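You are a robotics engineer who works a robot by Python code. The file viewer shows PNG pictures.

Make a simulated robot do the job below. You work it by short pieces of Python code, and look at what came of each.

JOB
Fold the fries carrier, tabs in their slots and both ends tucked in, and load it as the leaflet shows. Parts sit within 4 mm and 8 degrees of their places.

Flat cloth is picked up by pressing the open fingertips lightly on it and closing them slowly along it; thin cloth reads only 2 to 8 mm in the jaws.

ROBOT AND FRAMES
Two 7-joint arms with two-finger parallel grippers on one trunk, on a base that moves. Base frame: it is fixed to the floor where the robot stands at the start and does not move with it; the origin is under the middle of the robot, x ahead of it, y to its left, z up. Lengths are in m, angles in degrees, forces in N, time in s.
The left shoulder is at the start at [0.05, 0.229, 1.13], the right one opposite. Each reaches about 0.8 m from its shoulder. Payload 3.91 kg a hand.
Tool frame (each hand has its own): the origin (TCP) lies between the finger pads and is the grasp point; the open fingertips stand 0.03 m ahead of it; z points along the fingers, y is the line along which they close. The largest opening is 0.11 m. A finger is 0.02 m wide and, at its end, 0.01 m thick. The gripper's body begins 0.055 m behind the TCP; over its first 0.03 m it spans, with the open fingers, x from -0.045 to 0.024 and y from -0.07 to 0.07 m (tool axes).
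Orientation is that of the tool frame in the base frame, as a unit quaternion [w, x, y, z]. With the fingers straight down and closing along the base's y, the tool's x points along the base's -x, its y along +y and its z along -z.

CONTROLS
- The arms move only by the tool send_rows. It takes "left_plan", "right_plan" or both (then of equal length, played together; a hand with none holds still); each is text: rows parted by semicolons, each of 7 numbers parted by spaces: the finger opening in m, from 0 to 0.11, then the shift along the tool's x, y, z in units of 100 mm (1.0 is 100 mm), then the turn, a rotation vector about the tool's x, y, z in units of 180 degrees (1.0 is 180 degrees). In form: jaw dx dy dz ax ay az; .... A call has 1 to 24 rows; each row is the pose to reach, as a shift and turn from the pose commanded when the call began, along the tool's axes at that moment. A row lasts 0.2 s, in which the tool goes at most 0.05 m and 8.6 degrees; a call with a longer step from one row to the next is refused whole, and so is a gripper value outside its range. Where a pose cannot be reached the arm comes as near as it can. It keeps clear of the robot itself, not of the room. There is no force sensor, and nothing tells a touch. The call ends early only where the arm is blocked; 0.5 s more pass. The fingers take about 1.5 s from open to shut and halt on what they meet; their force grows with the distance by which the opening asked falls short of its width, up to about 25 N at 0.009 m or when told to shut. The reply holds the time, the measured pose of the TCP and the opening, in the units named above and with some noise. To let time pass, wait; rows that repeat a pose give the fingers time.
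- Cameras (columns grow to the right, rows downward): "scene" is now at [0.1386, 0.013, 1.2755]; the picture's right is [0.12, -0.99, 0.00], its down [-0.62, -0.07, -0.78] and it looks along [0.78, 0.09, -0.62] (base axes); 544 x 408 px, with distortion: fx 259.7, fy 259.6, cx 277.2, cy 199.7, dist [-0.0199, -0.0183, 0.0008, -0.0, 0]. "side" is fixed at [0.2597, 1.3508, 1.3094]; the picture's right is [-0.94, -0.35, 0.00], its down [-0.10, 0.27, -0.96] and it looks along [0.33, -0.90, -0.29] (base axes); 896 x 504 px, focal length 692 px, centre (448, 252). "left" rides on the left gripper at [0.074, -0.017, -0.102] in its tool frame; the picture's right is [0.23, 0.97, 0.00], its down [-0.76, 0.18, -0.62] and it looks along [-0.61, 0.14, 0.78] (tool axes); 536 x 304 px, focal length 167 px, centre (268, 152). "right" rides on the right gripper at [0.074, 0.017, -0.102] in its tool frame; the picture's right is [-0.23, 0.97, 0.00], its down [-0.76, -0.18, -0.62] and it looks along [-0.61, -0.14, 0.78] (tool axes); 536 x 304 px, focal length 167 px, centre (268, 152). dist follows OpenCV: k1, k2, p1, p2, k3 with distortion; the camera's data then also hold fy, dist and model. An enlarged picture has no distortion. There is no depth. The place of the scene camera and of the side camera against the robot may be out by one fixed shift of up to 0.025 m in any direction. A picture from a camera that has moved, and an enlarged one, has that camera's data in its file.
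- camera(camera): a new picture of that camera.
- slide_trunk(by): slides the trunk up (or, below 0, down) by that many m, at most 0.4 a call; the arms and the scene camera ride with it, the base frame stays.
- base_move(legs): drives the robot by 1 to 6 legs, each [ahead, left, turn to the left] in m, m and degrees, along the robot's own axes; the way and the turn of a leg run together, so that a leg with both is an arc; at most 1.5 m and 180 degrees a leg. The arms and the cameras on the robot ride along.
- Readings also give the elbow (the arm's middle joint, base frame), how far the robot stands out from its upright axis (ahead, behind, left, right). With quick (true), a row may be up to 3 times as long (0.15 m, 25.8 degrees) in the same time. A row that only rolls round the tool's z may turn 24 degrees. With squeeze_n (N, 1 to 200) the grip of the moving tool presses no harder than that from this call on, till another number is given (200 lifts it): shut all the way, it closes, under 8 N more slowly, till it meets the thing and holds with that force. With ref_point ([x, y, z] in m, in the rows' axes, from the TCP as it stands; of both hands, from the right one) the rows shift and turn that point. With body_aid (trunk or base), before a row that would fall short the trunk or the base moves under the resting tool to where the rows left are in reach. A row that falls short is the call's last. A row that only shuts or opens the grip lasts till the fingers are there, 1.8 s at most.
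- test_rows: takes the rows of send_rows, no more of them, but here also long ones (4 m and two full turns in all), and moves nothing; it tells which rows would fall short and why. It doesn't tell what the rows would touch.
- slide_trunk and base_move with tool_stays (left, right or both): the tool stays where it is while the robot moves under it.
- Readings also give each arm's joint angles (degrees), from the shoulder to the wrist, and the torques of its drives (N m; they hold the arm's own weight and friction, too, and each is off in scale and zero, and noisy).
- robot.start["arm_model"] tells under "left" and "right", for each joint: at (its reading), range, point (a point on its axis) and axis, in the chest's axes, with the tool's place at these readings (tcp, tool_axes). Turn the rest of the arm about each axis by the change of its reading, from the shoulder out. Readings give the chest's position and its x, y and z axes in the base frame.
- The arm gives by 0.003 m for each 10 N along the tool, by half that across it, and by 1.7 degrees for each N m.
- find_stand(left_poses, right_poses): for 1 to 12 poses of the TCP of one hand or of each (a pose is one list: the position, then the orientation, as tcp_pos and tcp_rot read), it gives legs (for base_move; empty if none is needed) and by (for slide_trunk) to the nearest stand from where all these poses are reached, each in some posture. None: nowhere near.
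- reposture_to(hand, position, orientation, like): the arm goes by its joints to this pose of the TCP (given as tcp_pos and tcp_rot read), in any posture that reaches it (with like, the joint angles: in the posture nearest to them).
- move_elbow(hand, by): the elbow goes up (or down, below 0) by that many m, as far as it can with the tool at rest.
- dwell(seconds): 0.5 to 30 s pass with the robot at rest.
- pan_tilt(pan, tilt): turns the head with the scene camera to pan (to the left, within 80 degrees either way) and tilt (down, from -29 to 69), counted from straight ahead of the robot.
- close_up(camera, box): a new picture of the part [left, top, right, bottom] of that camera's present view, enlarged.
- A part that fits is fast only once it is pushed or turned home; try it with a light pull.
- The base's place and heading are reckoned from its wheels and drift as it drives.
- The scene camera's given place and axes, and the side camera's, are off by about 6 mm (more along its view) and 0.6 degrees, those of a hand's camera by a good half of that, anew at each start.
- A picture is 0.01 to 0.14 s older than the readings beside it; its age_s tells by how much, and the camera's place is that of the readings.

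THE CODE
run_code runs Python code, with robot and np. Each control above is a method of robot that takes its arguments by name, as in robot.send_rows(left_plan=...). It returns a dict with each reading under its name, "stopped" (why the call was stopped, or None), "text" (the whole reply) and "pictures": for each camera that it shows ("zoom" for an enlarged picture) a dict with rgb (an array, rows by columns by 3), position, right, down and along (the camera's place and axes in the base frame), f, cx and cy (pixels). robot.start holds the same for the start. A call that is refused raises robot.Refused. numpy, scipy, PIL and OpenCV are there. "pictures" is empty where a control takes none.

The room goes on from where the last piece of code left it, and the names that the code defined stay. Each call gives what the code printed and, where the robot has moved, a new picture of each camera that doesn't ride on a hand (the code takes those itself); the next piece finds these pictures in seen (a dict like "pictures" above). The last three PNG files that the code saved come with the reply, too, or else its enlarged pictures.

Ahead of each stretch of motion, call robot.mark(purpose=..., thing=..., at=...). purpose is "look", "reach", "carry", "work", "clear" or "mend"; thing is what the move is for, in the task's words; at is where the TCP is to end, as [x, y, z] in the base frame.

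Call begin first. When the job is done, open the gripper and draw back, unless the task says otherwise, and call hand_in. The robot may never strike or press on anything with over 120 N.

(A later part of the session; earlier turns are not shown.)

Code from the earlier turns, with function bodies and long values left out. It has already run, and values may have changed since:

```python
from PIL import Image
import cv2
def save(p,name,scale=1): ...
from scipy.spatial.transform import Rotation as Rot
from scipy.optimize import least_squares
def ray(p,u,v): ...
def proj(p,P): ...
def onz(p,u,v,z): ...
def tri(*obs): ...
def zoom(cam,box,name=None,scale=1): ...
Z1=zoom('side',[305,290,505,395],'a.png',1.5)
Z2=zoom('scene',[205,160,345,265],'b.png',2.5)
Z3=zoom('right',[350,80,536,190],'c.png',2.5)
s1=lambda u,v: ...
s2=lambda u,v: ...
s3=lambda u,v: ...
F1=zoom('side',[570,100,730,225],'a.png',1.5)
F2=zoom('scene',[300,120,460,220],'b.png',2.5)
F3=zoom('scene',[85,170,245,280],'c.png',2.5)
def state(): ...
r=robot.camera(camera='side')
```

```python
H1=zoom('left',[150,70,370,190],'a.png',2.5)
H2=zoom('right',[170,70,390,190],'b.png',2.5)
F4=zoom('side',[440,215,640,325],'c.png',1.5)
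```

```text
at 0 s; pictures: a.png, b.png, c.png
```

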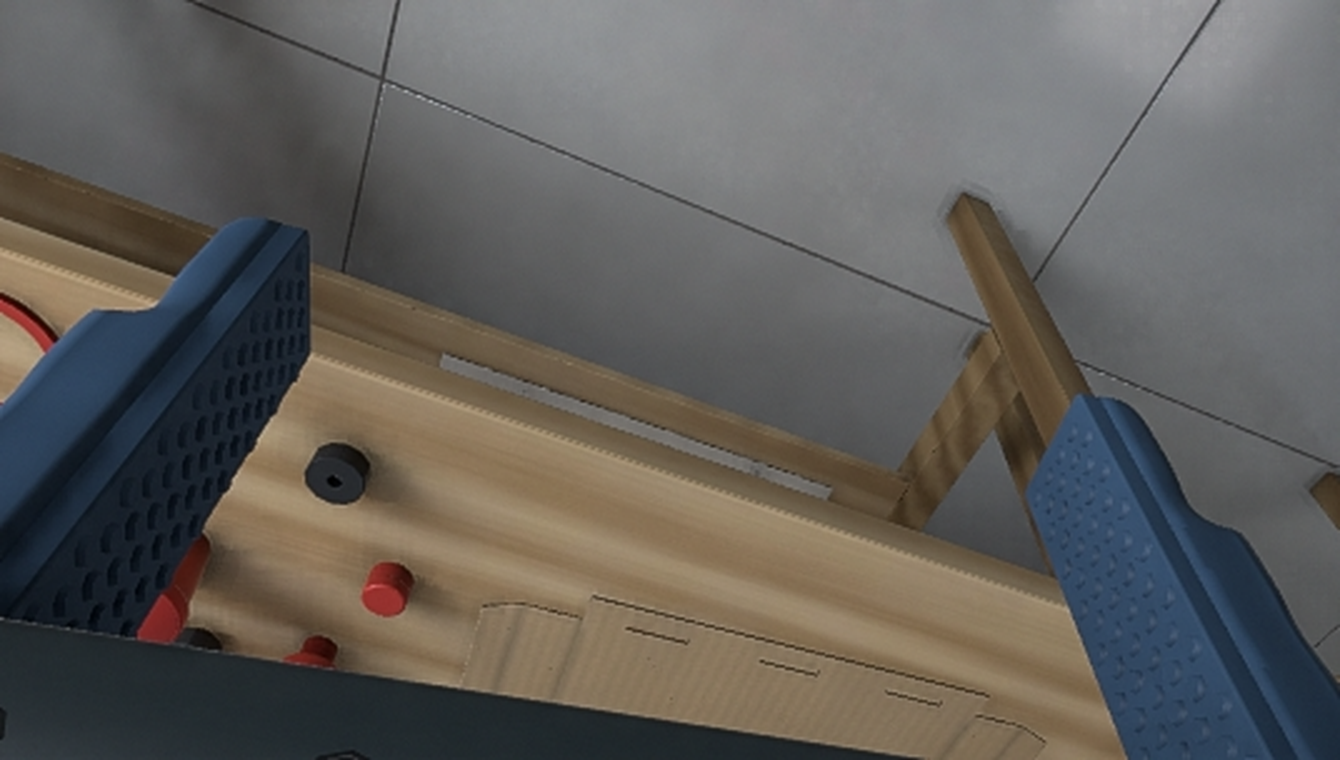

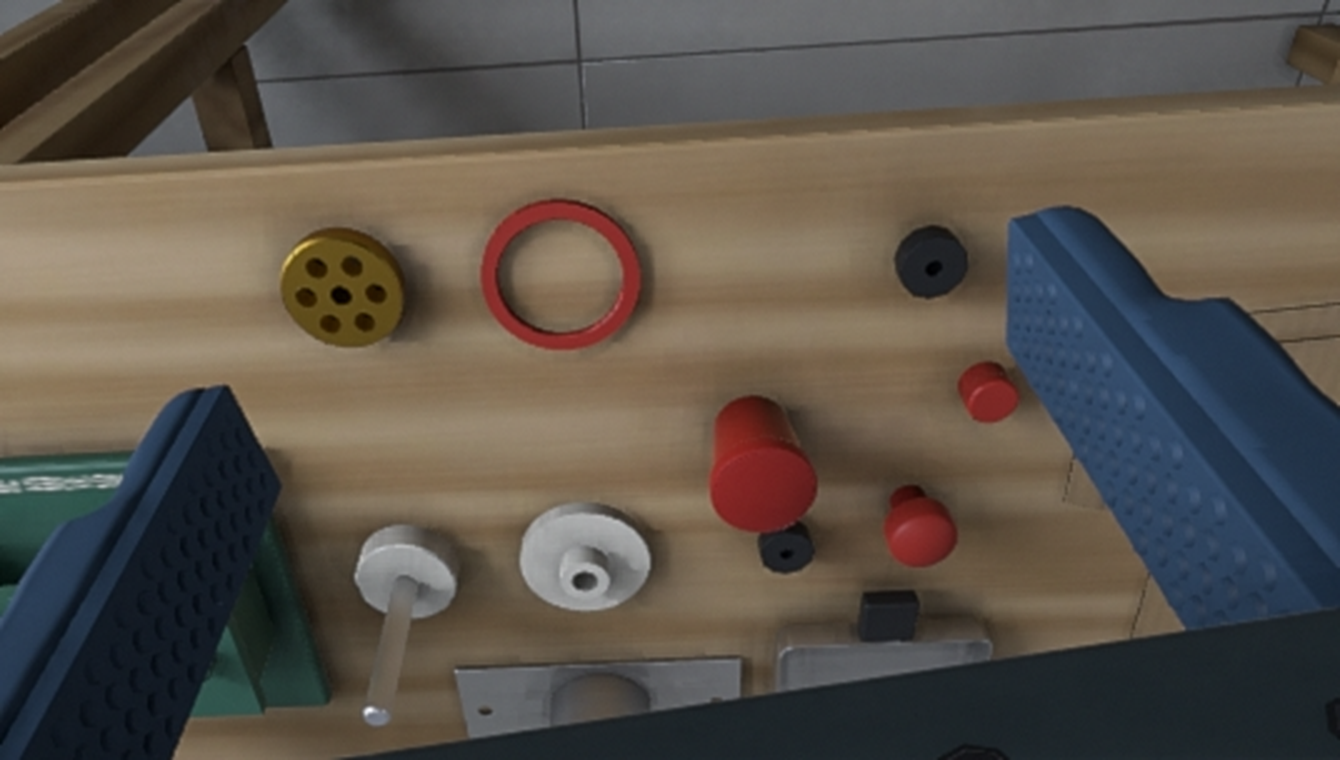

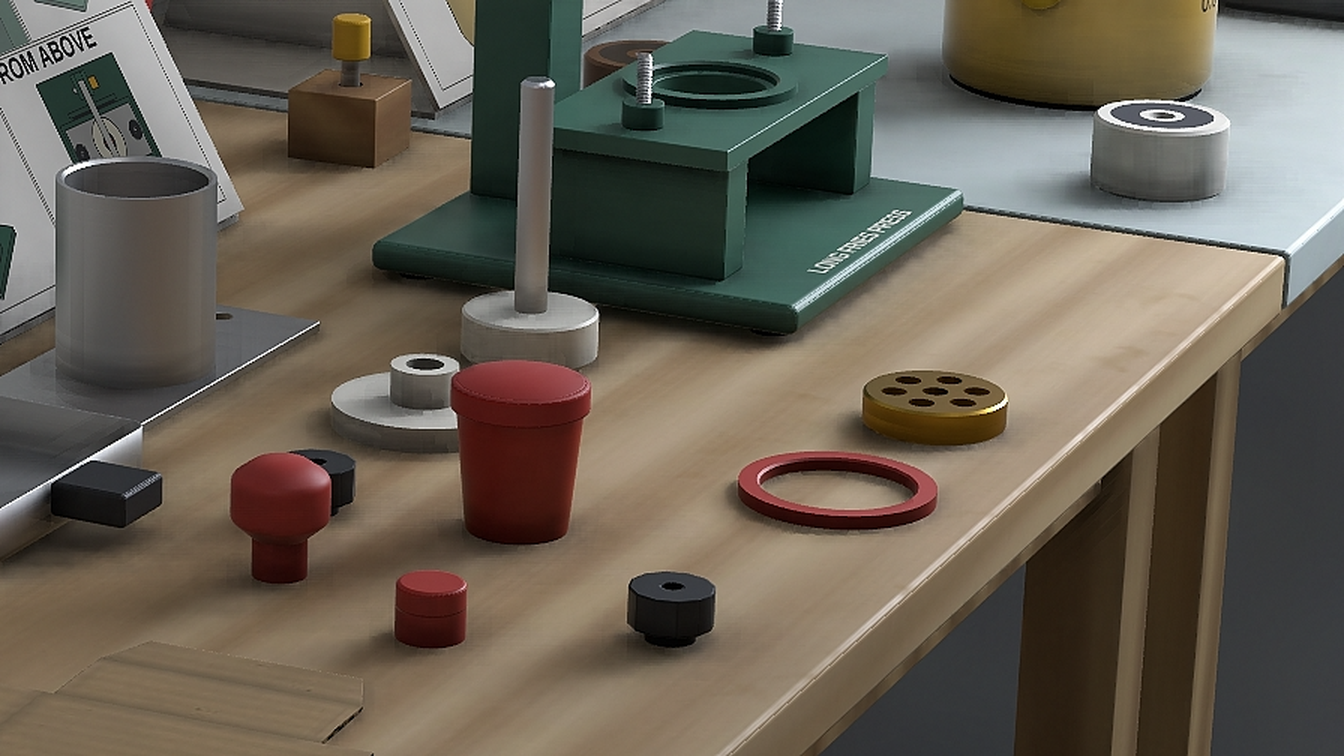

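```python
def q2R(q): return Rot.from_quat([q[1],q[2],q[3],q[0]]).as_matrix()
def R2q(R):
    q=Rot.from_matrix(R).as_quat(); return [float(q[3]),float(q[0]),float(q[1]),float(q[2])]
def camR(p):
    M=np.stack([p['right'],p['down'],p['along']],1); U,_,Vt=np.linalg.svd(M); return U@Vt
def corr(p,c,shift=np.zeros(3)):
    R=camR(p); q=dict(p); R2=R@Rot.from_rotvec(c[3:6]).as_matrix()
    q['position']=np.array(p['position'])+R@c[:3]+shift
    q['right'],q['down'],q['along']=R2[:,0],R2[:,1],R2[:,2]
    return q
st=robot.start
TL=(np.array([0.3106,0.1659,1.0835]),np.diag([-1.,1,-1])); TR=(np.array([0.4123,-0.0593,1.0960]),np.diag([-1.,1,-1]))
def tp(T,x,y,z): return T[0]+T[1]@np.array([x,y,z])
OBS=[]  # cam, pic, u, v, key
def add(cam,p,s,lst):
    p={k:v for k,v in p.items() if k!='rgb'}
    for key,u,v in lst: OBS.append((cam,p,u/s,v/s,key))
KN={}
for h,T in (('L',TL),('R',TR)):
    for sy,ny in ((1,'+'),(-1,'-')):
        for sx,nx in ((1,'n'),(-1,'f')):
            KN[h+ny+nx]=tp(T,sx*0.01,sy*0.055,0.03)
        KN[h+ny+'o']=tp(T,0,sy*0.063,0.03)
add('side',Z1,1.5,[('fr',1280,266),('farR',501,120),('flRf',1060,154),('flRn',1270,191),('flRrf',960,205),('fl',921,589),('flLn',730,654),('flLf',481,596),('flLrf',556,507),('flLrn',860,576),('farL',51,392),('flRrn',1229,254),('flLen',800,627),('flLef',497,556),('flRen',1270,219),('flRef',1012,169)])
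add('scene',Z2,2.5,[('fr',379,675),('farR',622,151),('flRf',650,482),('flRn',590,642),('flRrf',494,435),('nut1',824,846),('nut2',1126,499),('cap',756,636),('flRrn',400,634),('flRen',513,651),('flRef',592,452)])
add('right',Z3,2.5,[('fl',860,205),('flLn',970,252),('flLf',860,406),('flLrf',712,436),('flLrn',836,247),('flLen',925,238)])
add('side',F4,1.5,[('nut1',672,586),('nut2',318,460),('cap',431,583),('gold',936,391),('rod',538,80),('white',425,364),('ph',225,316),('redtop',521,380)])
add('right',H2,2.5,[('nut1',933,268),('nut2',786,554),('cap',993,400),('gold',341,295),('rod',376,716),('white',584,580),('ph',485,711),('redtop',763,486),('R-n',227,386),('R-f',281,485),('R+n',1009,220),('R+f',1006,347)])
add('left',H1,2.5,[('nut1',334,481),('cap',385,597),('fr',592,597),('fl',990,695),('flRn',481,606),('flLn',1046,741),('flLrn',976,717),('flRrn',581,618),('L-n',308,231),('L-f',311,355),('L+n',1079,394),('L+f',1027,491)])
add('scene',F2,2.5,[('nut2',174,861),('rod',870,741),('white',490,892),('ph',686,758),('redtop',212,930),('R-n',944,854),('R-f',905,777),('R+n',205,798)])
add('scene',F3,2.5,[('fl',694,434),('flLrn',716,401),('L+n',345,749),('L+f',424,642),('L-n',1146,828)])
add('side',F1,1.5,[('R+o',459,499),('L+o',734,717)])
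CAMS=['scene','side','left','right']
def solve(OBS,KN,flat=lambda k:k.startswith('f')):
    keys=sorted({o[4] for o in OBS if o[4] not in KN})
    X0=[]
    for k in keys:
        ob=[(o[1],o[2],o[3]) for o in OBS if o[4]==k]
        X0.append(tri(*ob)[0] if len(ob)>1 else onz(*ob[0],0.79))
    x0=np.concatenate([np.zeros(24+3),[0.79],np.ravel(X0)])
    def res(x):
        C={c:x[6*i:6*i+6] for i,c in enumerate(CAMS)}; sh=x[24:27]; zt=x[27]; P=dict(zip(keys,x[28:].reshape(-1,3))); P.update(KN)
        r=[]
        for cam,p,u,v,k in OBS:
            q=corr(p,C[cam],sh if cam in('scene','side') else np.zeros(3))
            dist=np.linalg.norm(P[k]-q['position'])
            sig=np.hypot(0.8,(0.0006 if k in KN and cam in('scene','side') else 0.0002)/dist*p['f'])
            r+=list((proj(q,P[k])[0]-[u,v])/sig)
        for c in CAMS:
            s=1 if c in('scene','side') else 0.55
            r+=list(C[c][:3]/(0.004*s))+list(C[c][3:]/(np.radians(0.4)*s))
        r+=list(sh/0.012)
        for k in keys:
            if flat(k): r.append((P[k][2]-zt)/0.0002)
        return np.array(r)
    s=least_squares(res,x0,loss='soft_l1')
    x=s.x; C={c:x[6*i:6*i+6] for i,c in enumerate(CAMS)}
    return C,x[24:27],x[27],dict(zip(keys,x[28:].reshape(-1,3))),s
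C,SH,ZT,PT,s=solve(OBS,KN)
print('cost',s.cost,len(s.fun)); print(SH,ZT)
for c in CAMS: print(c,C[c][:3]*1000,np.degrees(C[c][3:]))
for k,v in PT.items(): print(k,v)
for i,o in enumerate(OBS):
    if np.abs(s.fun[2*i:2*i+2]).max()>1.5: print(o[0],o[4],s.fun[2*i:2*i+2])
cov=np.linalg.inv(s.jac.T@s.jac); print('sd zt',np.sqrt(cov[27,27]))
```

```text
cost 28.438164538037725 203
[-0.0034  0.0143  0.0072] 0.8016865105470602
scene [-0.9525  1.0197  0.0434] [-0.0298  0.0876 -0.1273]
side [-0.3667 -1.5047 -0.4787] [ 0.3392  0.0643 -0.1543]
left [ 4.5872 -2.6958  1.971 ] [-0.0846 -0.0166  0.0037]
right [-1.2539 -1.0997  2.9535] [-0.078  -0.022  -0.1518]
cap [0.6098 0.0693 0.817 ]
farL [0.8827 0.37   0.8017]
farR [0.859  0.1414 0.8016]
fl [0.6229 0.3964 0.8016]
flLef [0.7277 0.4171 0.8017]
flLen [0.6429 0.4259 0.8017]
flLf [0.7216 0.4387 0.8018]
flLn [0.6531 0.4448 0.8017]
flLrf [0.7256 0.3869 0.8017]
flLrn [0.6393 0.3957 0.8017]
flRef [0.6959 0.1262 0.8018]
flRen [0.6118 0.1353 0.8016]
flRf [0.6865 0.108  0.8017]
flRn [0.6178 0.1149 0.8017]
flRrf [0.7011 0.1571 0.8016]
flRrn [0.6147 0.1666 0.8017]
fr [0.5986 0.1692 0.8017]
gold [ 0.5006 -0.1898  0.8122]
nut1 [0.5403 0.0455 0.817 ]
nut2 [ 0.6763 -0.0282  0.8175]
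ph [ 0.7688 -0.2111  0.8043]
redtop [ 0.6097 -0.035   0.8502]
rod [ 0.653  -0.2156  0.9038]
white [ 0.668  -0.1272  0.8219]
right redtop [0.382  2.2226]
right R-n [-0.2092 -2.308 ]
left cap [-0.7522  1.5032]
left L+f [-1.3838  2.0117]
scene R+n [1.9663 0.0503]
sd zt 0.0012039612306819626
at 0 s; pictures: none, as the robot has not moved
```

```python
def cp(cam,p): return corr(p,C[cam],SH if cam in('scene','side') else np.zeros(3))
ev=PT['fl']-PT['fr']; ev[2]=0; ev/=np.linalg.norm(ev); eu=np.array([ev[1],-ev[0],0])
eu2=(PT['farL']-PT['fl'])+(PT['farR']-PT['fr']); eu2/=np.linalg.norm(eu2); print(eu,eu2,np.degrees(np.arctan2(eu[1],eu[0])),np.degrees(np.arctan2(eu2[1],eu2[0])))
eu=(eu+eu2); eu[2]=0; eu/=np.linalg.norm(eu); ev=np.array([-eu[1],eu[0],0])
O0=(PT['fl']+PT['fr'])/2
for k in PT:
    d=PT[k]-O0; print(k,round(d@eu*1000,1),round(d@ev*1000,1))
from PIL import ImageDraw
def rect(q,O,eu,ev,ur,vr,z,res,name,grid=0.01,gain=1.0):
    us=np.arange(ur[1],ur[0],-res); vs=np.arange(vr[1],vr[0],-res)
    V,U=np.meshgrid(vs,us); P=O[None,None,:]+U[...,None]*eu+V[...,None]*ev; P[...,2]=z
    uv=proj(q,P.reshape(-1,3)).reshape(U.shape+(2,)).astype(np.float32)-0.5
    im=cv2.remap(q['rgb'],uv[...,0],uv[...,1],cv2.INTER_CUBIC)
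    im=Image.fromarray(np.clip(im*gain,0,255).astype(np.uint8)); d=ImageDraw.Draw(im)
    for u in np.arange(np.ceil(ur[0]/grid)*grid,ur[1],grid):
        y=(ur[1]-u)/res; d.line([(0,y),(12,y)],fill=(255,255,0)); d.text((14,y-5),'%d'%round(u*1000),fill=(255,255,0))
    for v in np.arange(np.ceil(vr[0]/grid)*grid,vr[1],grid):
        x=(vr[1]-v)/res; d.line([(x,0),(x,12)],fill=(255,255,0)); d.text((x-8,14),'%d'%round(v*1000),fill=(255,255,0))
    im.save(name); return im
rect(cp('side',Z1),O0,eu,ev,(-0.02,0.30),(-0.18,0.18),ZT,0.00025,'a.png',0.02,1.5)
W=zoom('side',[230,230,640,460]); rect(cp('side',W),O0,eu,ev,(-0.14,0.36),(-0.45,0.40),0.80,0.0006,'b.png',0.05,1.4)
rect(cp('scene',Z2),O0,eu,ev,(-0.02,0.30),(-0.18,0.06),ZT,0.00025,'c.png',0.02,1.5)
```

```text
[ 0.9944 -0.106   0.    ] [ 0.9946 -0.1038  0.0001] -6.082137441190949 -5.9585226984868545
cap 21.5 -212.5
farL 261.3 115.2
farR 261.7 -114.6
fl 0.1 114.2
flLef 102.2 145.8
flLen 17.0 145.7
flLf 93.9 166.6
flLn 25.1 165.6
flLrf 103.3 115.6
flLrn 16.6 115.3
flRef 101.1 -146.9
flRen 16.5 -146.6
flRf 93.7 -165.9
flRn 24.7 -166.2
flRrf 103.0 -115.6
flRrn 16.2 -115.2
fr -0.1 -114.2
gold -59.9 -481.6
nut1 -45.2 -243.4
nut2 97.8 -302.4
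ph 209.0 -474.7
redtop 32.3 -316.1
rod 94.2 -491.2
white 99.9 -401.8
at 0 s; pictures: a.png, b.png, c.png
```

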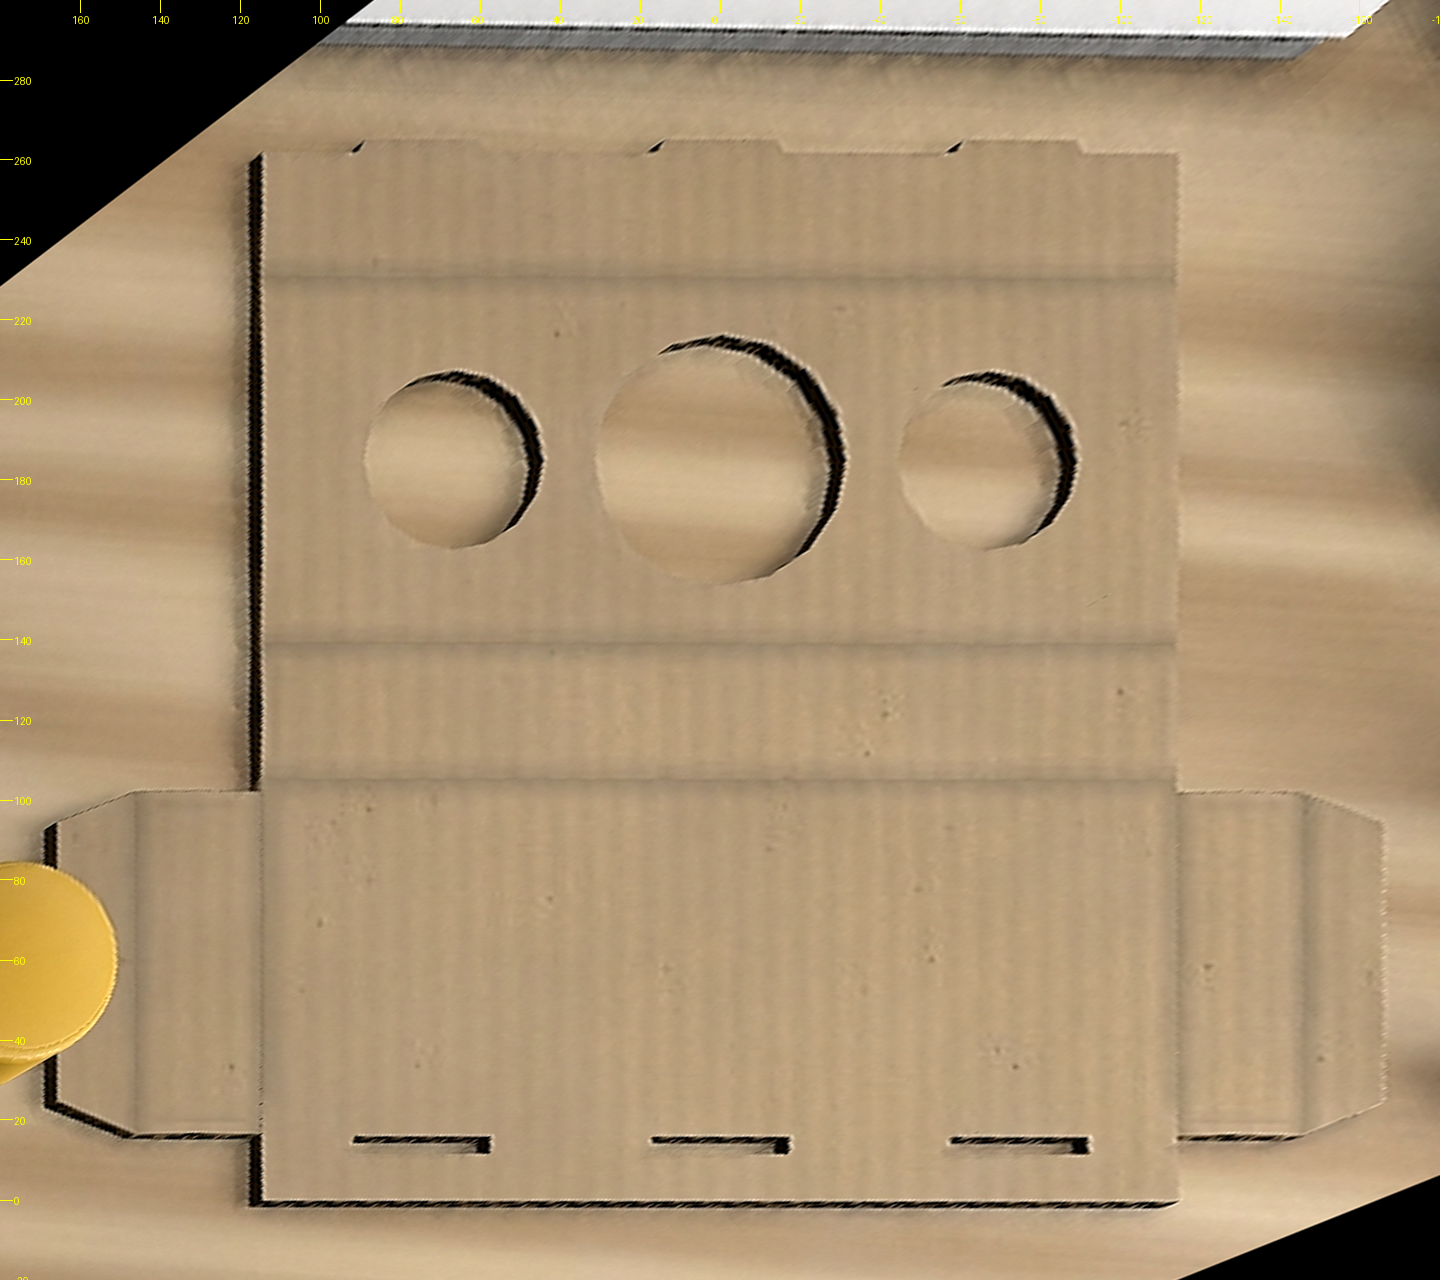

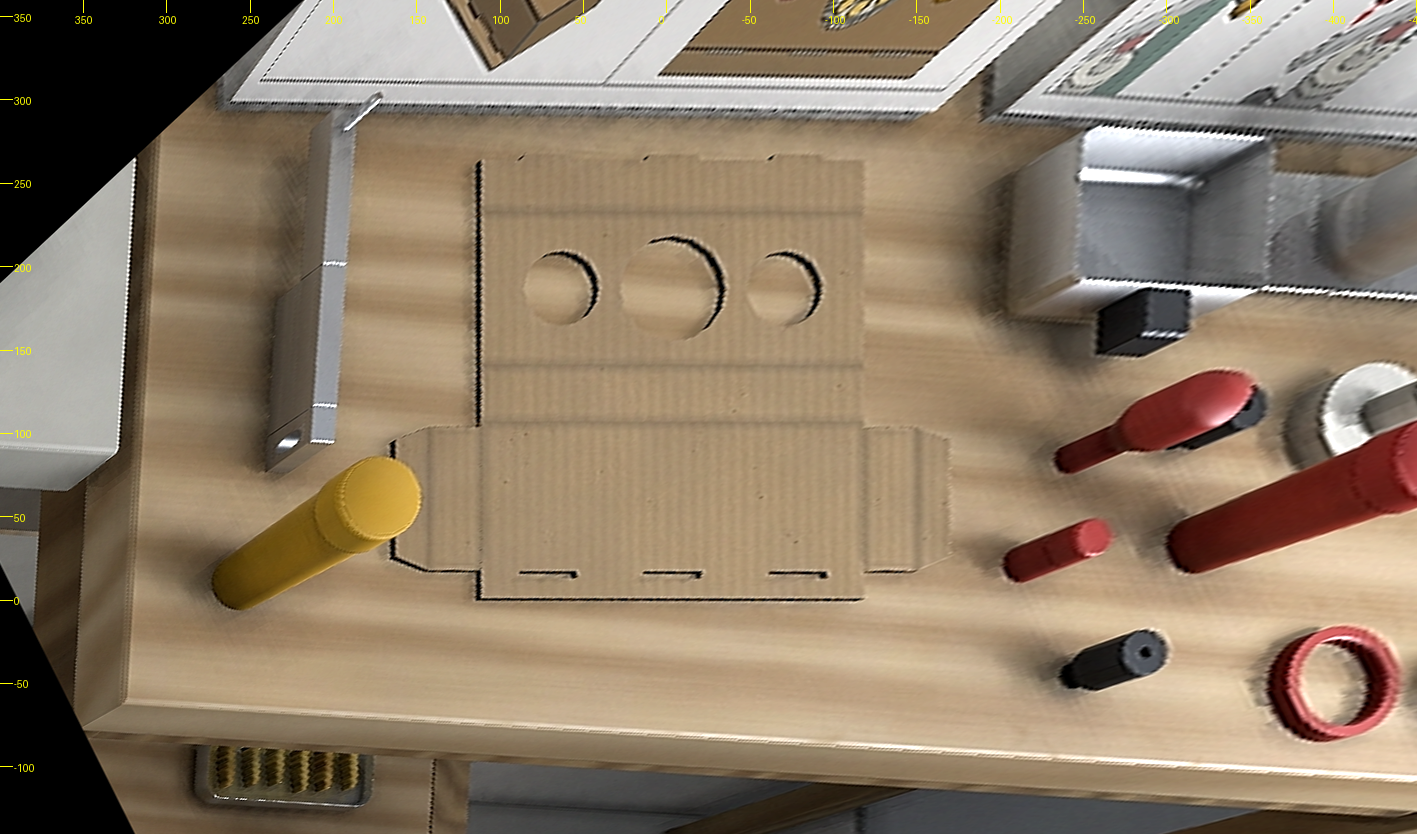

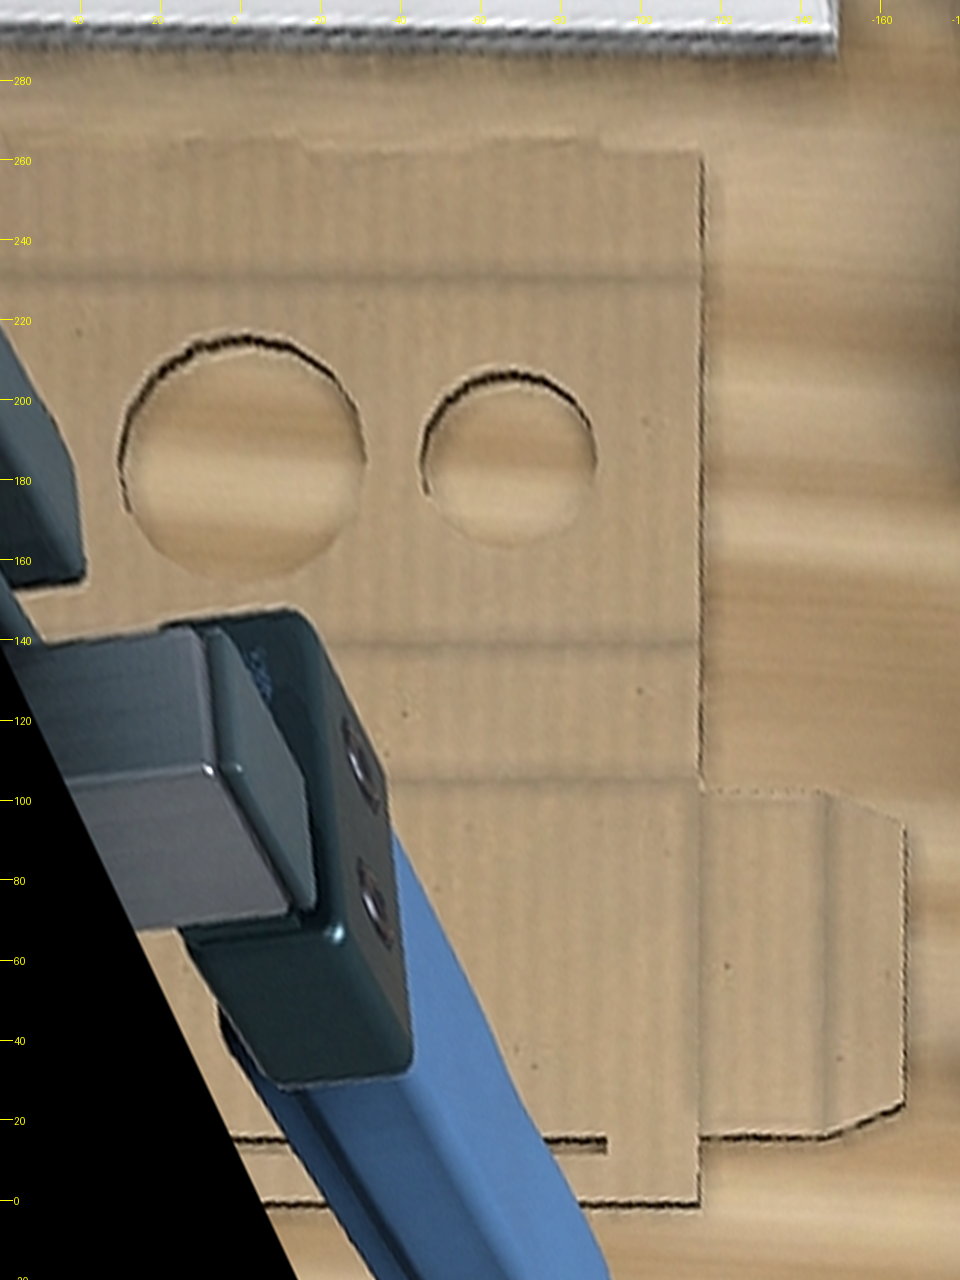

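```python
AM=robot.start['arm_model']
def fk(h,q,full=False):
    m=AM[h]; R=np.eye(3); t=np.zeros(3); pts=[]; axs=[]
    for i in range(7):
        a=np.array(m['axis'][i]); a=a/np.linalg.norm(a); p=np.array(m['point'][i])
        pts.append(R@p+t); axs.append(R@a)
        Ri=Rot.from_rotvec(a*np.radians(q[i]-m['at'][i])).as_matrix()
        t=t+R@(p-Ri@p); R=R@Ri
    P=R@np.array(m['tcp'])+t; Rt=R@np.array(m['tool_axes']).T
    return (P,Rt,np.array(pts),np.array(axs)) if full else (P,Rt)
def ik(h,P,R,q0,iters=60,wc=0.0):
    rg=np.array(AM[h]['range']); q=np.array(q0,float)
    for it in range(iters):
        p,Rt,pts,axs=fk(h,q,True)
        e=np.concatenate([P-p,0.3*Rot.from_matrix(R@Rt.T).as_rotvec()])
        if np.linalg.norm(e)<2e-4 and it>2: break
        J=np.concatenate([np.cross(axs,p-pts).T,0.3*axs.T])
        n=np.linalg.norm(e); 
        if n>0.08: e=e*0.08/n
        Ji=J.T@np.linalg.inv(J@J.T+1e-4*np.eye(6))
        mid=rg.mean(1); hw=(rg[:,1]-rg[:,0])/2; g=-((q-mid)/hw)**5
        dq=Ji@e+(np.eye(7)-Ji@J)@g*0.1*(it<iters-15)
        q=np.clip(q+np.degrees(dq),rg[:,0],rg[:,1])
    p,Rt=fk(h,q)
    return q,np.linalg.norm(P-p),np.degrees(np.linalg.norm(Rot.from_matrix(R@Rt.T).as_rotvec()))
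print(fk('right',AM['right']['at']))
p=zoom('side',[640,0,896,504],'a.png',1.5)
G1=zoom('scene',[420,130,500,200],'b.png',2)
G2=zoom('side',[420,170,520,250],'c.png',1.2)
q=cp('side',robot.start['pictures']['side'])
for P in ([0,0,1.13],[0.1,0,1.13],[0.15,0,1.0],[0.15,0,0.8],[0.2,0,0.5],[0.3,0,0.4]): print(P,proj(q,P))
```

```text
(array([ 0.4123, -0.059 , -0.0344]), array([[-1.    ,  0.0001, -0.0002],
       [ 0.0001,  1.    , -0.0006],
       [ 0.0002, -0.0006, -1.    ]]))
[0, 0, 1.13] [[860.3531 161.2868]]
[0.1, 0, 1.13] [[796.4407 158.0356]]
[0.15, 0, 1.0] [[756.3942 226.4576]]
[0.15, 0, 0.8] [[742.9983 326.5807]]
[0.2, 0, 0.5] [[699.2131 456.9437]]
[0.3, 0, 0.4] [[645.6016 488.0352]]
at 0 s; pictures: a.png, b.png, c.png
```

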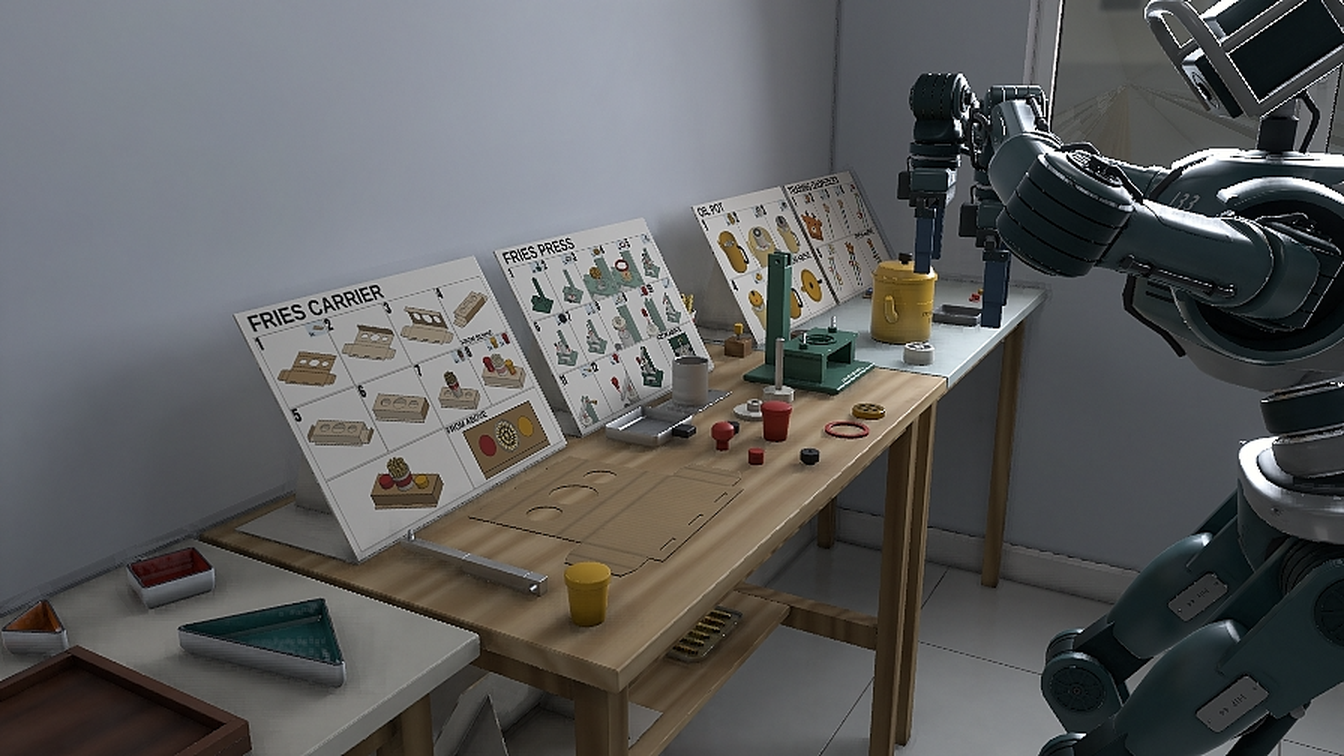

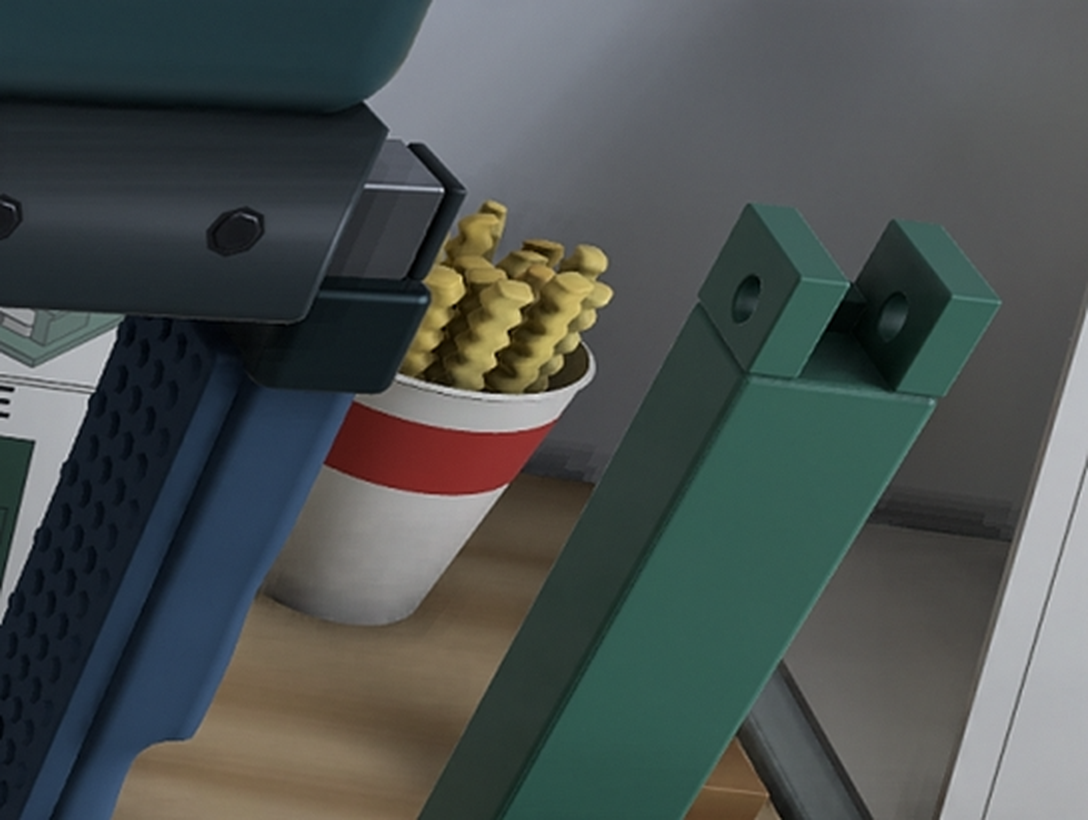

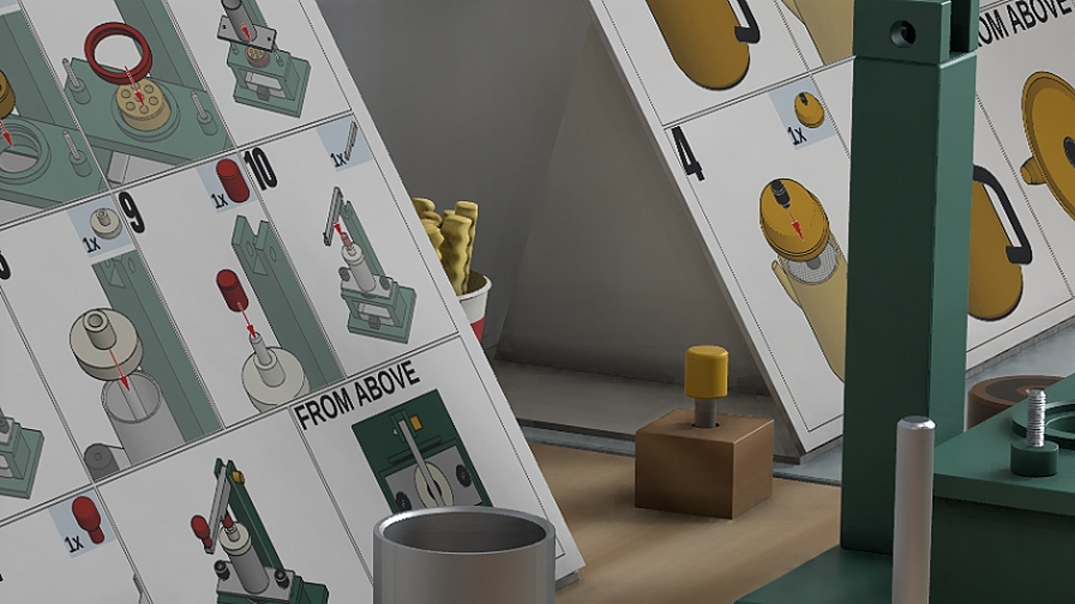

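```python
qW=cp('side',W)
def uv2w(u,v,z=0.8): 
    P=O0+u*eu+v*ev; P[2]=z; return P
# table edge from rectified picture (0.6 mm/px, u top .36, v left .40)
E1=uv2w(0.36-700*0.0006,0.40-127*0.0006); E2=uv2w(0.36-777*0.0006,0.40-1417*0.0006)
TY=(E1-E2)/np.linalg.norm(E1-E2); TX=np.array([TY[1],-TY[0],0]); print(np.degrees(np.arctan2(TX[1],TX[0])))
TO=E2+TY*((O0-E2)@TY); TO[2]=0
RT=np.stack([TX,TY,[0,0,1]],1)
w2t=lambda P:RT.T@(np.array(P)-TO); t2w=lambda P:RT@np.array(P)+TO
print('TO',TO,'robot',w2t([0,0,0]))
for n,(u,v) in dict(pivot=(0.0595,0.130),yellow=(0.011,0.255),lever=(0.078,0.225),lever2=(0.28,0.21),cap=(0.0215,-0.2125),knob=(0.085,-0.243),nut=(-0.045,-0.243),tray=(0.17,-0.21),tray2=(0.26,-0.21),leaf=(0.288,0),red=(0.032,-0.316)).items(): print(n,w2t(uv2w(u,v)))
print('fries',w2t(onz(cp('scene',G1),345/2,595/2,0.80)))
# fold kinematics in section (u,w)
uC,LB,LT,LF=0.1053,0.034,0.0915,0.031
def chain(a,b,c,s=0.017):
    a,b,c=np.radians([a,b,c]); B=np.array([uC,0])+LB*np.array([np.cos(c),np.sin(c)]); A=B+LT*np.array([np.cos(c+b),np.sin(c+b)])
    return A+s*np.array([np.cos(a+b+c),np.sin(a+b+c)]),a+b+c
def foldpose(a,b,c,Y0,sg=-1):
    (u,w),ph=chain(a,b,c); d=np.array([0,-np.cos(ph),np.sin(ph)]); z=np.array([1.,0,0]); x=sg*d
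    return np.array([-0.027+0.02-0.03,Y0-u,0.801+w]),np.stack([x,np.cross(z,x),z],1)
seq=[(a,0,0) for a in range(0,91,15)]+[(90,b,0) for b in range(15,91,15)]+[(90,90,c) for c in range(15,91,15)]
def toChest(P,R,st):
    D,Yr,psi,h=st; Rz=Rot.from_euler('z',psi,degrees=True).as_matrix()
    return Rz.T@(P-np.array([-D,Yr,h])),Rz.T@R
rng=np.random.default_rng(0)
def evalR(st,Y0,sg):
    out=[]
    for q0 in ([0,30,0,110,0,0,130],[0,30,0,110,0,0,-130],[20,50,-60,120,-70,60,-130],[20,50,-60,120,70,-60,130],[20,50,-60,120,-70,60,130],[20,50,-60,120,70,-60,-130]):
        q=q0; Q=[]; ok=True
        for abc in seq:
            q,e,er=ik('right',*toChest(*foldpose(*abc,Y0,sg),st),q,iters=120 if not Q else 30); Q.append(q)
            if e>0.002 or er>1: ok=False;break
        if ok: out.append(np.array(Q))
    return out
import time; t0=time.time()
for st_ in [(0.42,0.15,0,1.13),(0.42,0.15,0,1.03),(0.42,0.05,0,1.08),(0.38,0.2,0,1.1)]:
    for sg in (-1,1):
        o=evalR(st_,0.17,sg); print(st_,sg,len(o))
        for Q in o[:3]: print('  ',Q[0].round(),Q[-1].round())
print(time.time()-t0)
```

```text
-9.436257700258034
TO [0.5326 0.2958 0.    ] robot [-0.4769 -0.3791  0.    ]
pivot [0.1308 0.1333 0.8   ]
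yellow [0.075  0.2552 0.8   ]
lever [0.1436 0.2292 0.8   ]
lever2 [0.3462 0.2263 0.8   ]
cap [ 0.1133 -0.2108  0.8   ]
knob [ 0.1785 -0.2375  0.8   ]
nut [ 0.0487 -0.2452  0.8   ]
tray [ 0.2614 -0.1995  0.8   ]
tray2 [ 0.3512 -0.1941  0.8   ]
leaf [0.3667 0.0172 0.8   ]
red [ 0.13   -0.3135  0.8   ]
fries [ 0.4875 -0.6676  0.8   ]
(0.42, 0.15, 0, 1.13) -1 2
   [-33.  -2.   1. 116. -19.   8. 107.] [ -6.   6. -57. 102. -89. -57. -94.]
   [-33.   1.  -1. 116.   9.   7.  81.] [-11.   3. -51. 102. -95. -51. -94.]
(0.42, 0.15, 0, 1.13) 1 1
   [-33.  -3.   2. 116. 158.  -8. 111.] [ -6.   6. -56. 102.  90.  56. -94.]
(0.42, 0.15, 0, 1.03) -1 0
(0.42, 0.15, 0, 1.03) 1 0
(0.42, 0.05, 0, 1.08) -1 3
   [-36. -17. -11. 122. -32.   2. 102.] [   4.   -8.  -67.   93.  -85.  -68. -103.]
   [-22.  17. -33. 122. -83. -37. 172.] [  13.   -5.  -75.   93.  -76.  -77. -101.]
   [-36. -17. -11. 122. -16.   2.  86.] [   2.   -9.  -66.   93.  -86.  -66. -103.]
(0.42, 0.05, 0, 1.08) 1 2
   [-31.  -1. -20. 122.  89.  17. 169.] [   5.   -7.  -68.   93.   97.   69. -103.]
   [-36. -18. -11. 122. 140.  -2. 109.] [   2.   -9.  -65.   93.   93.   65. -103.]
(0.38, 0.2, 0, 1.1) -1 2
   [-42.   5.   7. 124. -14.   8. 112.] [-13.  16. -57. 117. -88. -58. -98.]
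   [-43.  10.   4. 124.  25.   8.  75.] [-21.  10. -48. 117. -94. -48. -98.]
(0.38, 0.2, 0, 1.1) 1 0
2.41566801071167
at 0 s; pictures: none, as the robot has not moved
```

```python
def rowstr(P0,R0,poses):
    out=[]
    for j,P,R in poses:
        d=R0.T@(P-P0)*10; rv=Rot.from_matrix(R0.T@R).as_rotvec()/np.pi
        out.append('%.4f %.4f %.4f %.4f %.5f %.5f %.5f'%(j,*d,*rv))
    return '; '.join(out)
CH0=np.array([0.0,0.0,1.1306])
def teststand(st_,Y0,sg):
    ps=[]
    for abc in [(0,0,0),(45,0,0),(90,0,0),(90,30,0),(90,60,0),(90,90,0),(90,90,30),(90,90,60),(90,90,90)]:
        P,R=toChest(*foldpose(*abc,Y0,sg),st_); ps.append((0.02,P+CH0,R))
    return robot.test_rows(right_plan=rowstr(TR[0],TR[1],ps))
r=teststand((0.42,0.15,0,1.13),0.17,-1); print(r)
r=teststand((0.42,0.15,0,1.13),0.17,1); print(r)
r=teststand((0.42,0.15,0,1.22),0.17,-1); print(r)
r=teststand((0.42,0.15,0,1.22),0.17,1); print(r)
```

```text
{'stopped': None, 'text': 'right hand would fall short: row 1, 3, 4, 5, 6, 7, 8, 9 (row 1: joint 4 at its end (1 is at the shoulder); short by 0.161 m and 57.0 degrees; another posture of the arm reaches the last pose; with body_aid the robot looks for a place from which the rows are in reach)', 'right hand would fall short': 'row 1, 3, 4, 5, 6, 7, 8, 9 (row 1: joint 4 at its end (1 is at the shoulder); short by 0.161 m and 57.0 degrees; another posture of the arm reaches the last pose; with body_aid the robot looks for a place from which the rows are in reach)', 'pictures': {}}
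{'stopped': None, 'text': 'right hand would fall short: row 1, 2, 3, 4, 5, 6, 7, 8, 9 (row 1: joint 3, 5 at its end (1 is at the shoulder); short by 0.091 m and 32.0 degrees; another posture of the arm reaches the last pose; with body_aid the robot looks for a place from which the rows are in reach)', 'right hand would fall short': 'row 1, 2, 3, 4, 5, 6, 7, 8, 9 (row 1: joint 3, 5 at its end (1 is at the shoulder); short by 0.091 m and 32.0 degrees; another posture of the arm reaches the last pose; with body_aid the robot looks for a place from which the rows are in reach)', 'pictures': {}}
{'stopped': None, 'text': 'right hand would fall short: row 1, 3, 4, 5, 6, 7, 8, 9 (row 1: joint 5 at its end (1 is at the shoulder); short by 0.197 m and 56.0 degrees; the last pose is in reach with the trunk moved by -0.05 m; with body_aid the robot looks for a place from which the rows are in reach)', 'right hand would fall short': 'row 1, 3, 4, 5, 6, 7, 8, 9 (row 1: joint 5 at its end (1 is at the shoulder); short by 0.197 m and 56.0 degrees; the last pose is in reach with the trunk moved by -0.05 m; with body_aid the robot looks for a place from which the rows are in reach)', 'pictures': {}}
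{'stopped': None, 'text': 'right hand would fall short: row 1, 2, 3, 4, 5, 7, 8, 9 (row 1: joint 3, 5 at its end (1 is at the shoulder); short by 0.128 m and 36.0 degrees; the last pose is in reach with the trunk moved by -0.05 m; with body_aid the robot looks for a place from which the rows are in reach)', 'right hand would fall short': 'row 1, 2, 3, 4, 5, 7, 8, 9 (row 1: joint 3, 5 at its end (1 is at the shoulder); short by 0.128 m and 36.0 degrees; the last pose is in reach with the trunk moved by -0.05 m; with body_aid the robot looks for a place from which the rows are in reach)', 'pictures': {}}
at 0 s; pictures: scene, side
```

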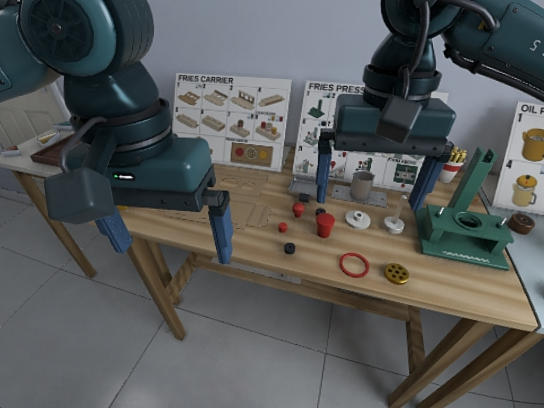

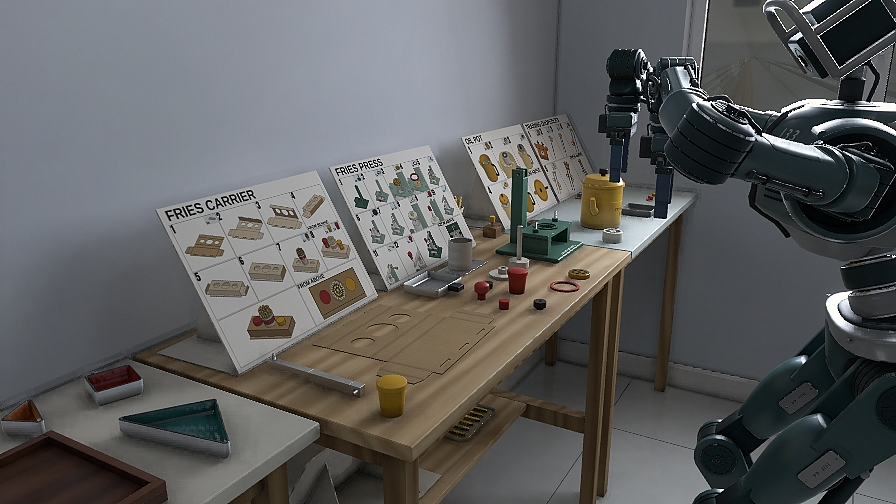

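```python
def track(h,poses,q0,st_,bias=0.0):
    rg=np.array(AM[h]['range']); q=np.array(q0,float); Q=[]
    for P,R in poses:
        P,R=toChest(P,R,st_)
        for it in range(12):
            p,Rt,pts,axs=fk(h,q,True)
            e=np.concatenate([P-p,0.3*Rot.from_matrix(R@Rt.T).as_rotvec()])
            if np.linalg.norm(e)<3e-4: break
            J=np.concatenate([np.cross(axs,p-pts).T,0.3*axs.T])
            q=np.clip(q+np.degrees(J.T@np.linalg.solve(J@J.T+1e-4*np.eye(6),e)),rg[:,0],rg[:,1])
        if np.linalg.norm(e)>2e-3: return None
        Q.append(q.copy())
    return np.array(Q)
def sh(h): return np.array([0.05,0.229 if h=='left' else -0.229,0])
def family(h,P,R,st_,n=30):
    Pc,Rc=toChest(P,R,st_); rg=np.array(AM[h]['range']); out=[]
    for i in range(n):
        q0=rg[:,0]+(rg[:,1]-rg[:,0])*rng.uniform(0.1,0.9,7)
        q,e,er=ik(h,Pc,Rc,q0,iters=15+25)
        if e<0.001 and er<0.5: out.append(q)
    return out
def wrist(P,R): return P-R[:,2]*0.19
Y0=0.19
DOWN=np.diag([-1.,1,-1])
def geom(st_):
    Pl=np.array([0.2025+0.03,Y0-0.0595,0.83]); dl=np.linalg.norm(toChest(wrist(Pl,DOWN),DOWN,st_)[0]-sh('left'))
    ds=[];mins=[]
    for abc in seq:
        P,R=foldpose(*abc,Y0); w=toChest(wrist(P,R),R,st_)[0]; ds.append(np.linalg.norm(w-sh('right'))); mins.append(np.hypot(w[0],w[1]))
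    return round(dl,3),round(min(ds),3),round(max(ds),3),round(min(mins),3),toChest(wrist(P,R),R,st_)[0].round(3)
q=np.array(AM['left']['at']); 
for j4 in (2,20,40,60,100,120,144):
    q[3]=j4; _,_,pts,_=fk('left',q,True); print(j4,np.linalg.norm(pts[5]-pts[1]))
for psi in (0,-15,-30,-45):
  for D in (0.40,0.45):
    for Yr in (0.05,0.15,0.25,0.35):
        print(psi,D,Yr,geom((D,Yr,psi,1.13)))
```

```text
2 0.6105248995451403
20 0.6075986027161077
40 0.586820729769838
60 0.5482183452618345
100 0.4227443565870827
120 0.3396939898039217
144 0.2266995434596098
0 0.4 0.05 (np.float64(0.611), np.float64(0.332), np.float64(0.489), np.float64(0.173), array([ 0.173,  0.126, -0.312]))
0 0.4 0.15 (np.float64(0.643), np.float64(0.288), np.float64(0.421), np.float64(0.173), array([ 0.173,  0.026, -0.312]))
0 0.4 0.25 (np.float64(0.688), np.float64(0.267), np.float64(0.37), np.float64(0.188), array([ 0.173, -0.074, -0.312]))
0 0.4 0.35 (np.float64(0.743), np.float64(0.268), np.float64(0.394), np.float64(0.245), array([ 0.173, -0.174, -0.312]))
0 0.45 0.05 (np.float64(0.659), np.float64(0.353), np.float64(0.503), np.float64(0.223), array([ 0.223,  0.126, -0.312]))
0 0.45 0.15 (np.float64(0.688), np.float64(0.313), np.float64(0.439), np.float64(0.223), array([ 0.223,  0.026, -0.312]))
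0 0.45 0.25 (np.float64(0.73), np.float64(0.294), np.float64(0.389), np.float64(0.235), array([ 0.223, -0.074, -0.312]))
0 0.45 0.35 (np.float64(0.783), np.float64(0.294), np.float64(0.412), np.float64(0.283), array([ 0.223, -0.174, -0.312]))
-15 0.4 0.05 (np.float64(0.551), np.float64(0.361), np.float64(0.511), np.float64(0.173), array([ 0.134,  0.167, -0.312]))
-15 0.4 0.15 (np.float64(0.583), np.float64(0.321), np.float64(0.446), np.float64(0.173), array([ 0.16 ,  0.07 , -0.312]))
-15 0.4 0.25 (np.float64(0.629), np.float64(0.301), np.float64(0.396), np.float64(0.188), array([ 0.186, -0.027, -0.312]))
-15 0.4 0.35 (np.float64(0.686), np.float64(0.3), np.float64(0.415), np.float64(0.245), array([ 0.212, -0.123, -0.312]))
-15 0.45 0.05 (np.float64(0.599), np.float64(0.389), np.float64(0.531), np.float64(0.223), array([ 0.183,  0.18 , -0.312]))
-15 0.45 0.15 (np.float64(0.628), np.float64(0.352), np.float64(0.469), np.float64(0.223), array([ 0.209,  0.083, -0.312]))
-15 0.45 0.25 (np.float64(0.671), np.float64(0.334), np.float64(0.422), np.float64(0.235), array([ 0.235, -0.014, -0.312]))
-15 0.45 0.35 (np.float64(0.725), np.float64(0.333), np.float64(0.439), np.float64(0.283), array([ 0.26 , -0.11 , -0.312]))
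-30 0.4 0.05 (np.float64(0.496), np.float64(0.391), np.float64(0.528), np.float64(0.173), array([ 0.087,  0.196, -0.312]))
-30 0.4 0.15 (np.float64(0.524), np.float64(0.356), np.float64(0.468), np.float64(0.173), array([ 0.137,  0.109, -0.312]))
-30 0.4 0.25 (np.float64(0.568), np.float64(0.34), np.float64(0.423), np.float64(0.188), array([ 0.187,  0.023, -0.312]))
-30 0.4 0.35 (np.float64(0.626), np.float64(0.342), np.float64(0.449), np.float64(0.245), array([ 0.237, -0.064, -0.312]))
-30 0.45 0.05 (np.float64(0.544), np.float64(0.424), np.float64(0.553), np.float64(0.223), array([ 0.13 ,  0.221, -0.312]))
-30 0.45 0.15 (np.float64(0.57), np.float64(0.392), np.float64(0.496), np.float64(0.223), array([ 0.18 ,  0.134, -0.312]))
-30 0.45 0.25 (np.float64(0.611), np.float64(0.378), np.float64(0.454), np.float64(0.235), array([ 0.23 ,  0.048, -0.312]))
-30 0.45 0.35 (np.float64(0.665), np.float64(0.379), np.float64(0.478), np.float64(0.283), array([ 0.28 , -0.039, -0.312]))
-45 0.4 0.05 (np.float64(0.451), np.float64(0.418), np.float64(0.54), np.float64(0.173), array([ 0.033,  0.212, -0.312]))
-45 0.4 0.15 (np.float64(0.472), np.float64(0.39), np.float64(0.487), np.float64(0.173), array([ 0.104,  0.141, -0.312]))
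-45 0.4 0.25 (np.float64(0.512), np.float64(0.382), np.float64(0.458), np.float64(0.188), array([ 0.175,  0.07 , -0.312]))
-45 0.4 0.35 (np.float64(0.567), np.float64(0.386), np.float64(0.492), np.float64(0.245), array([ 0.245, -0.001, -0.312]))
-45 0.45 0.05 (np.float64(0.5), np.float64(0.455), np.float64(0.569), np.float64(0.223), array([ 0.068,  0.247, -0.312]))
-45 0.45 0.15 (np.float64(0.519), np.float64(0.43), np.float64(0.519), np.float64(0.223), array([ 0.139,  0.176, -0.312]))
-45 0.45 0.25 (np.float64(0.555), np.float64(0.422), np.float64(0.493), np.float64(0.235), array([ 0.21 ,  0.106, -0.312]))
-45 0.45 0.35 (np.float64(0.606), np.float64(0.426), np.float64(0.524), np.float64(0.283), array([ 0.281,  0.035, -0.312]))
at 0 s; pictures: none, as the robot has not moved
```

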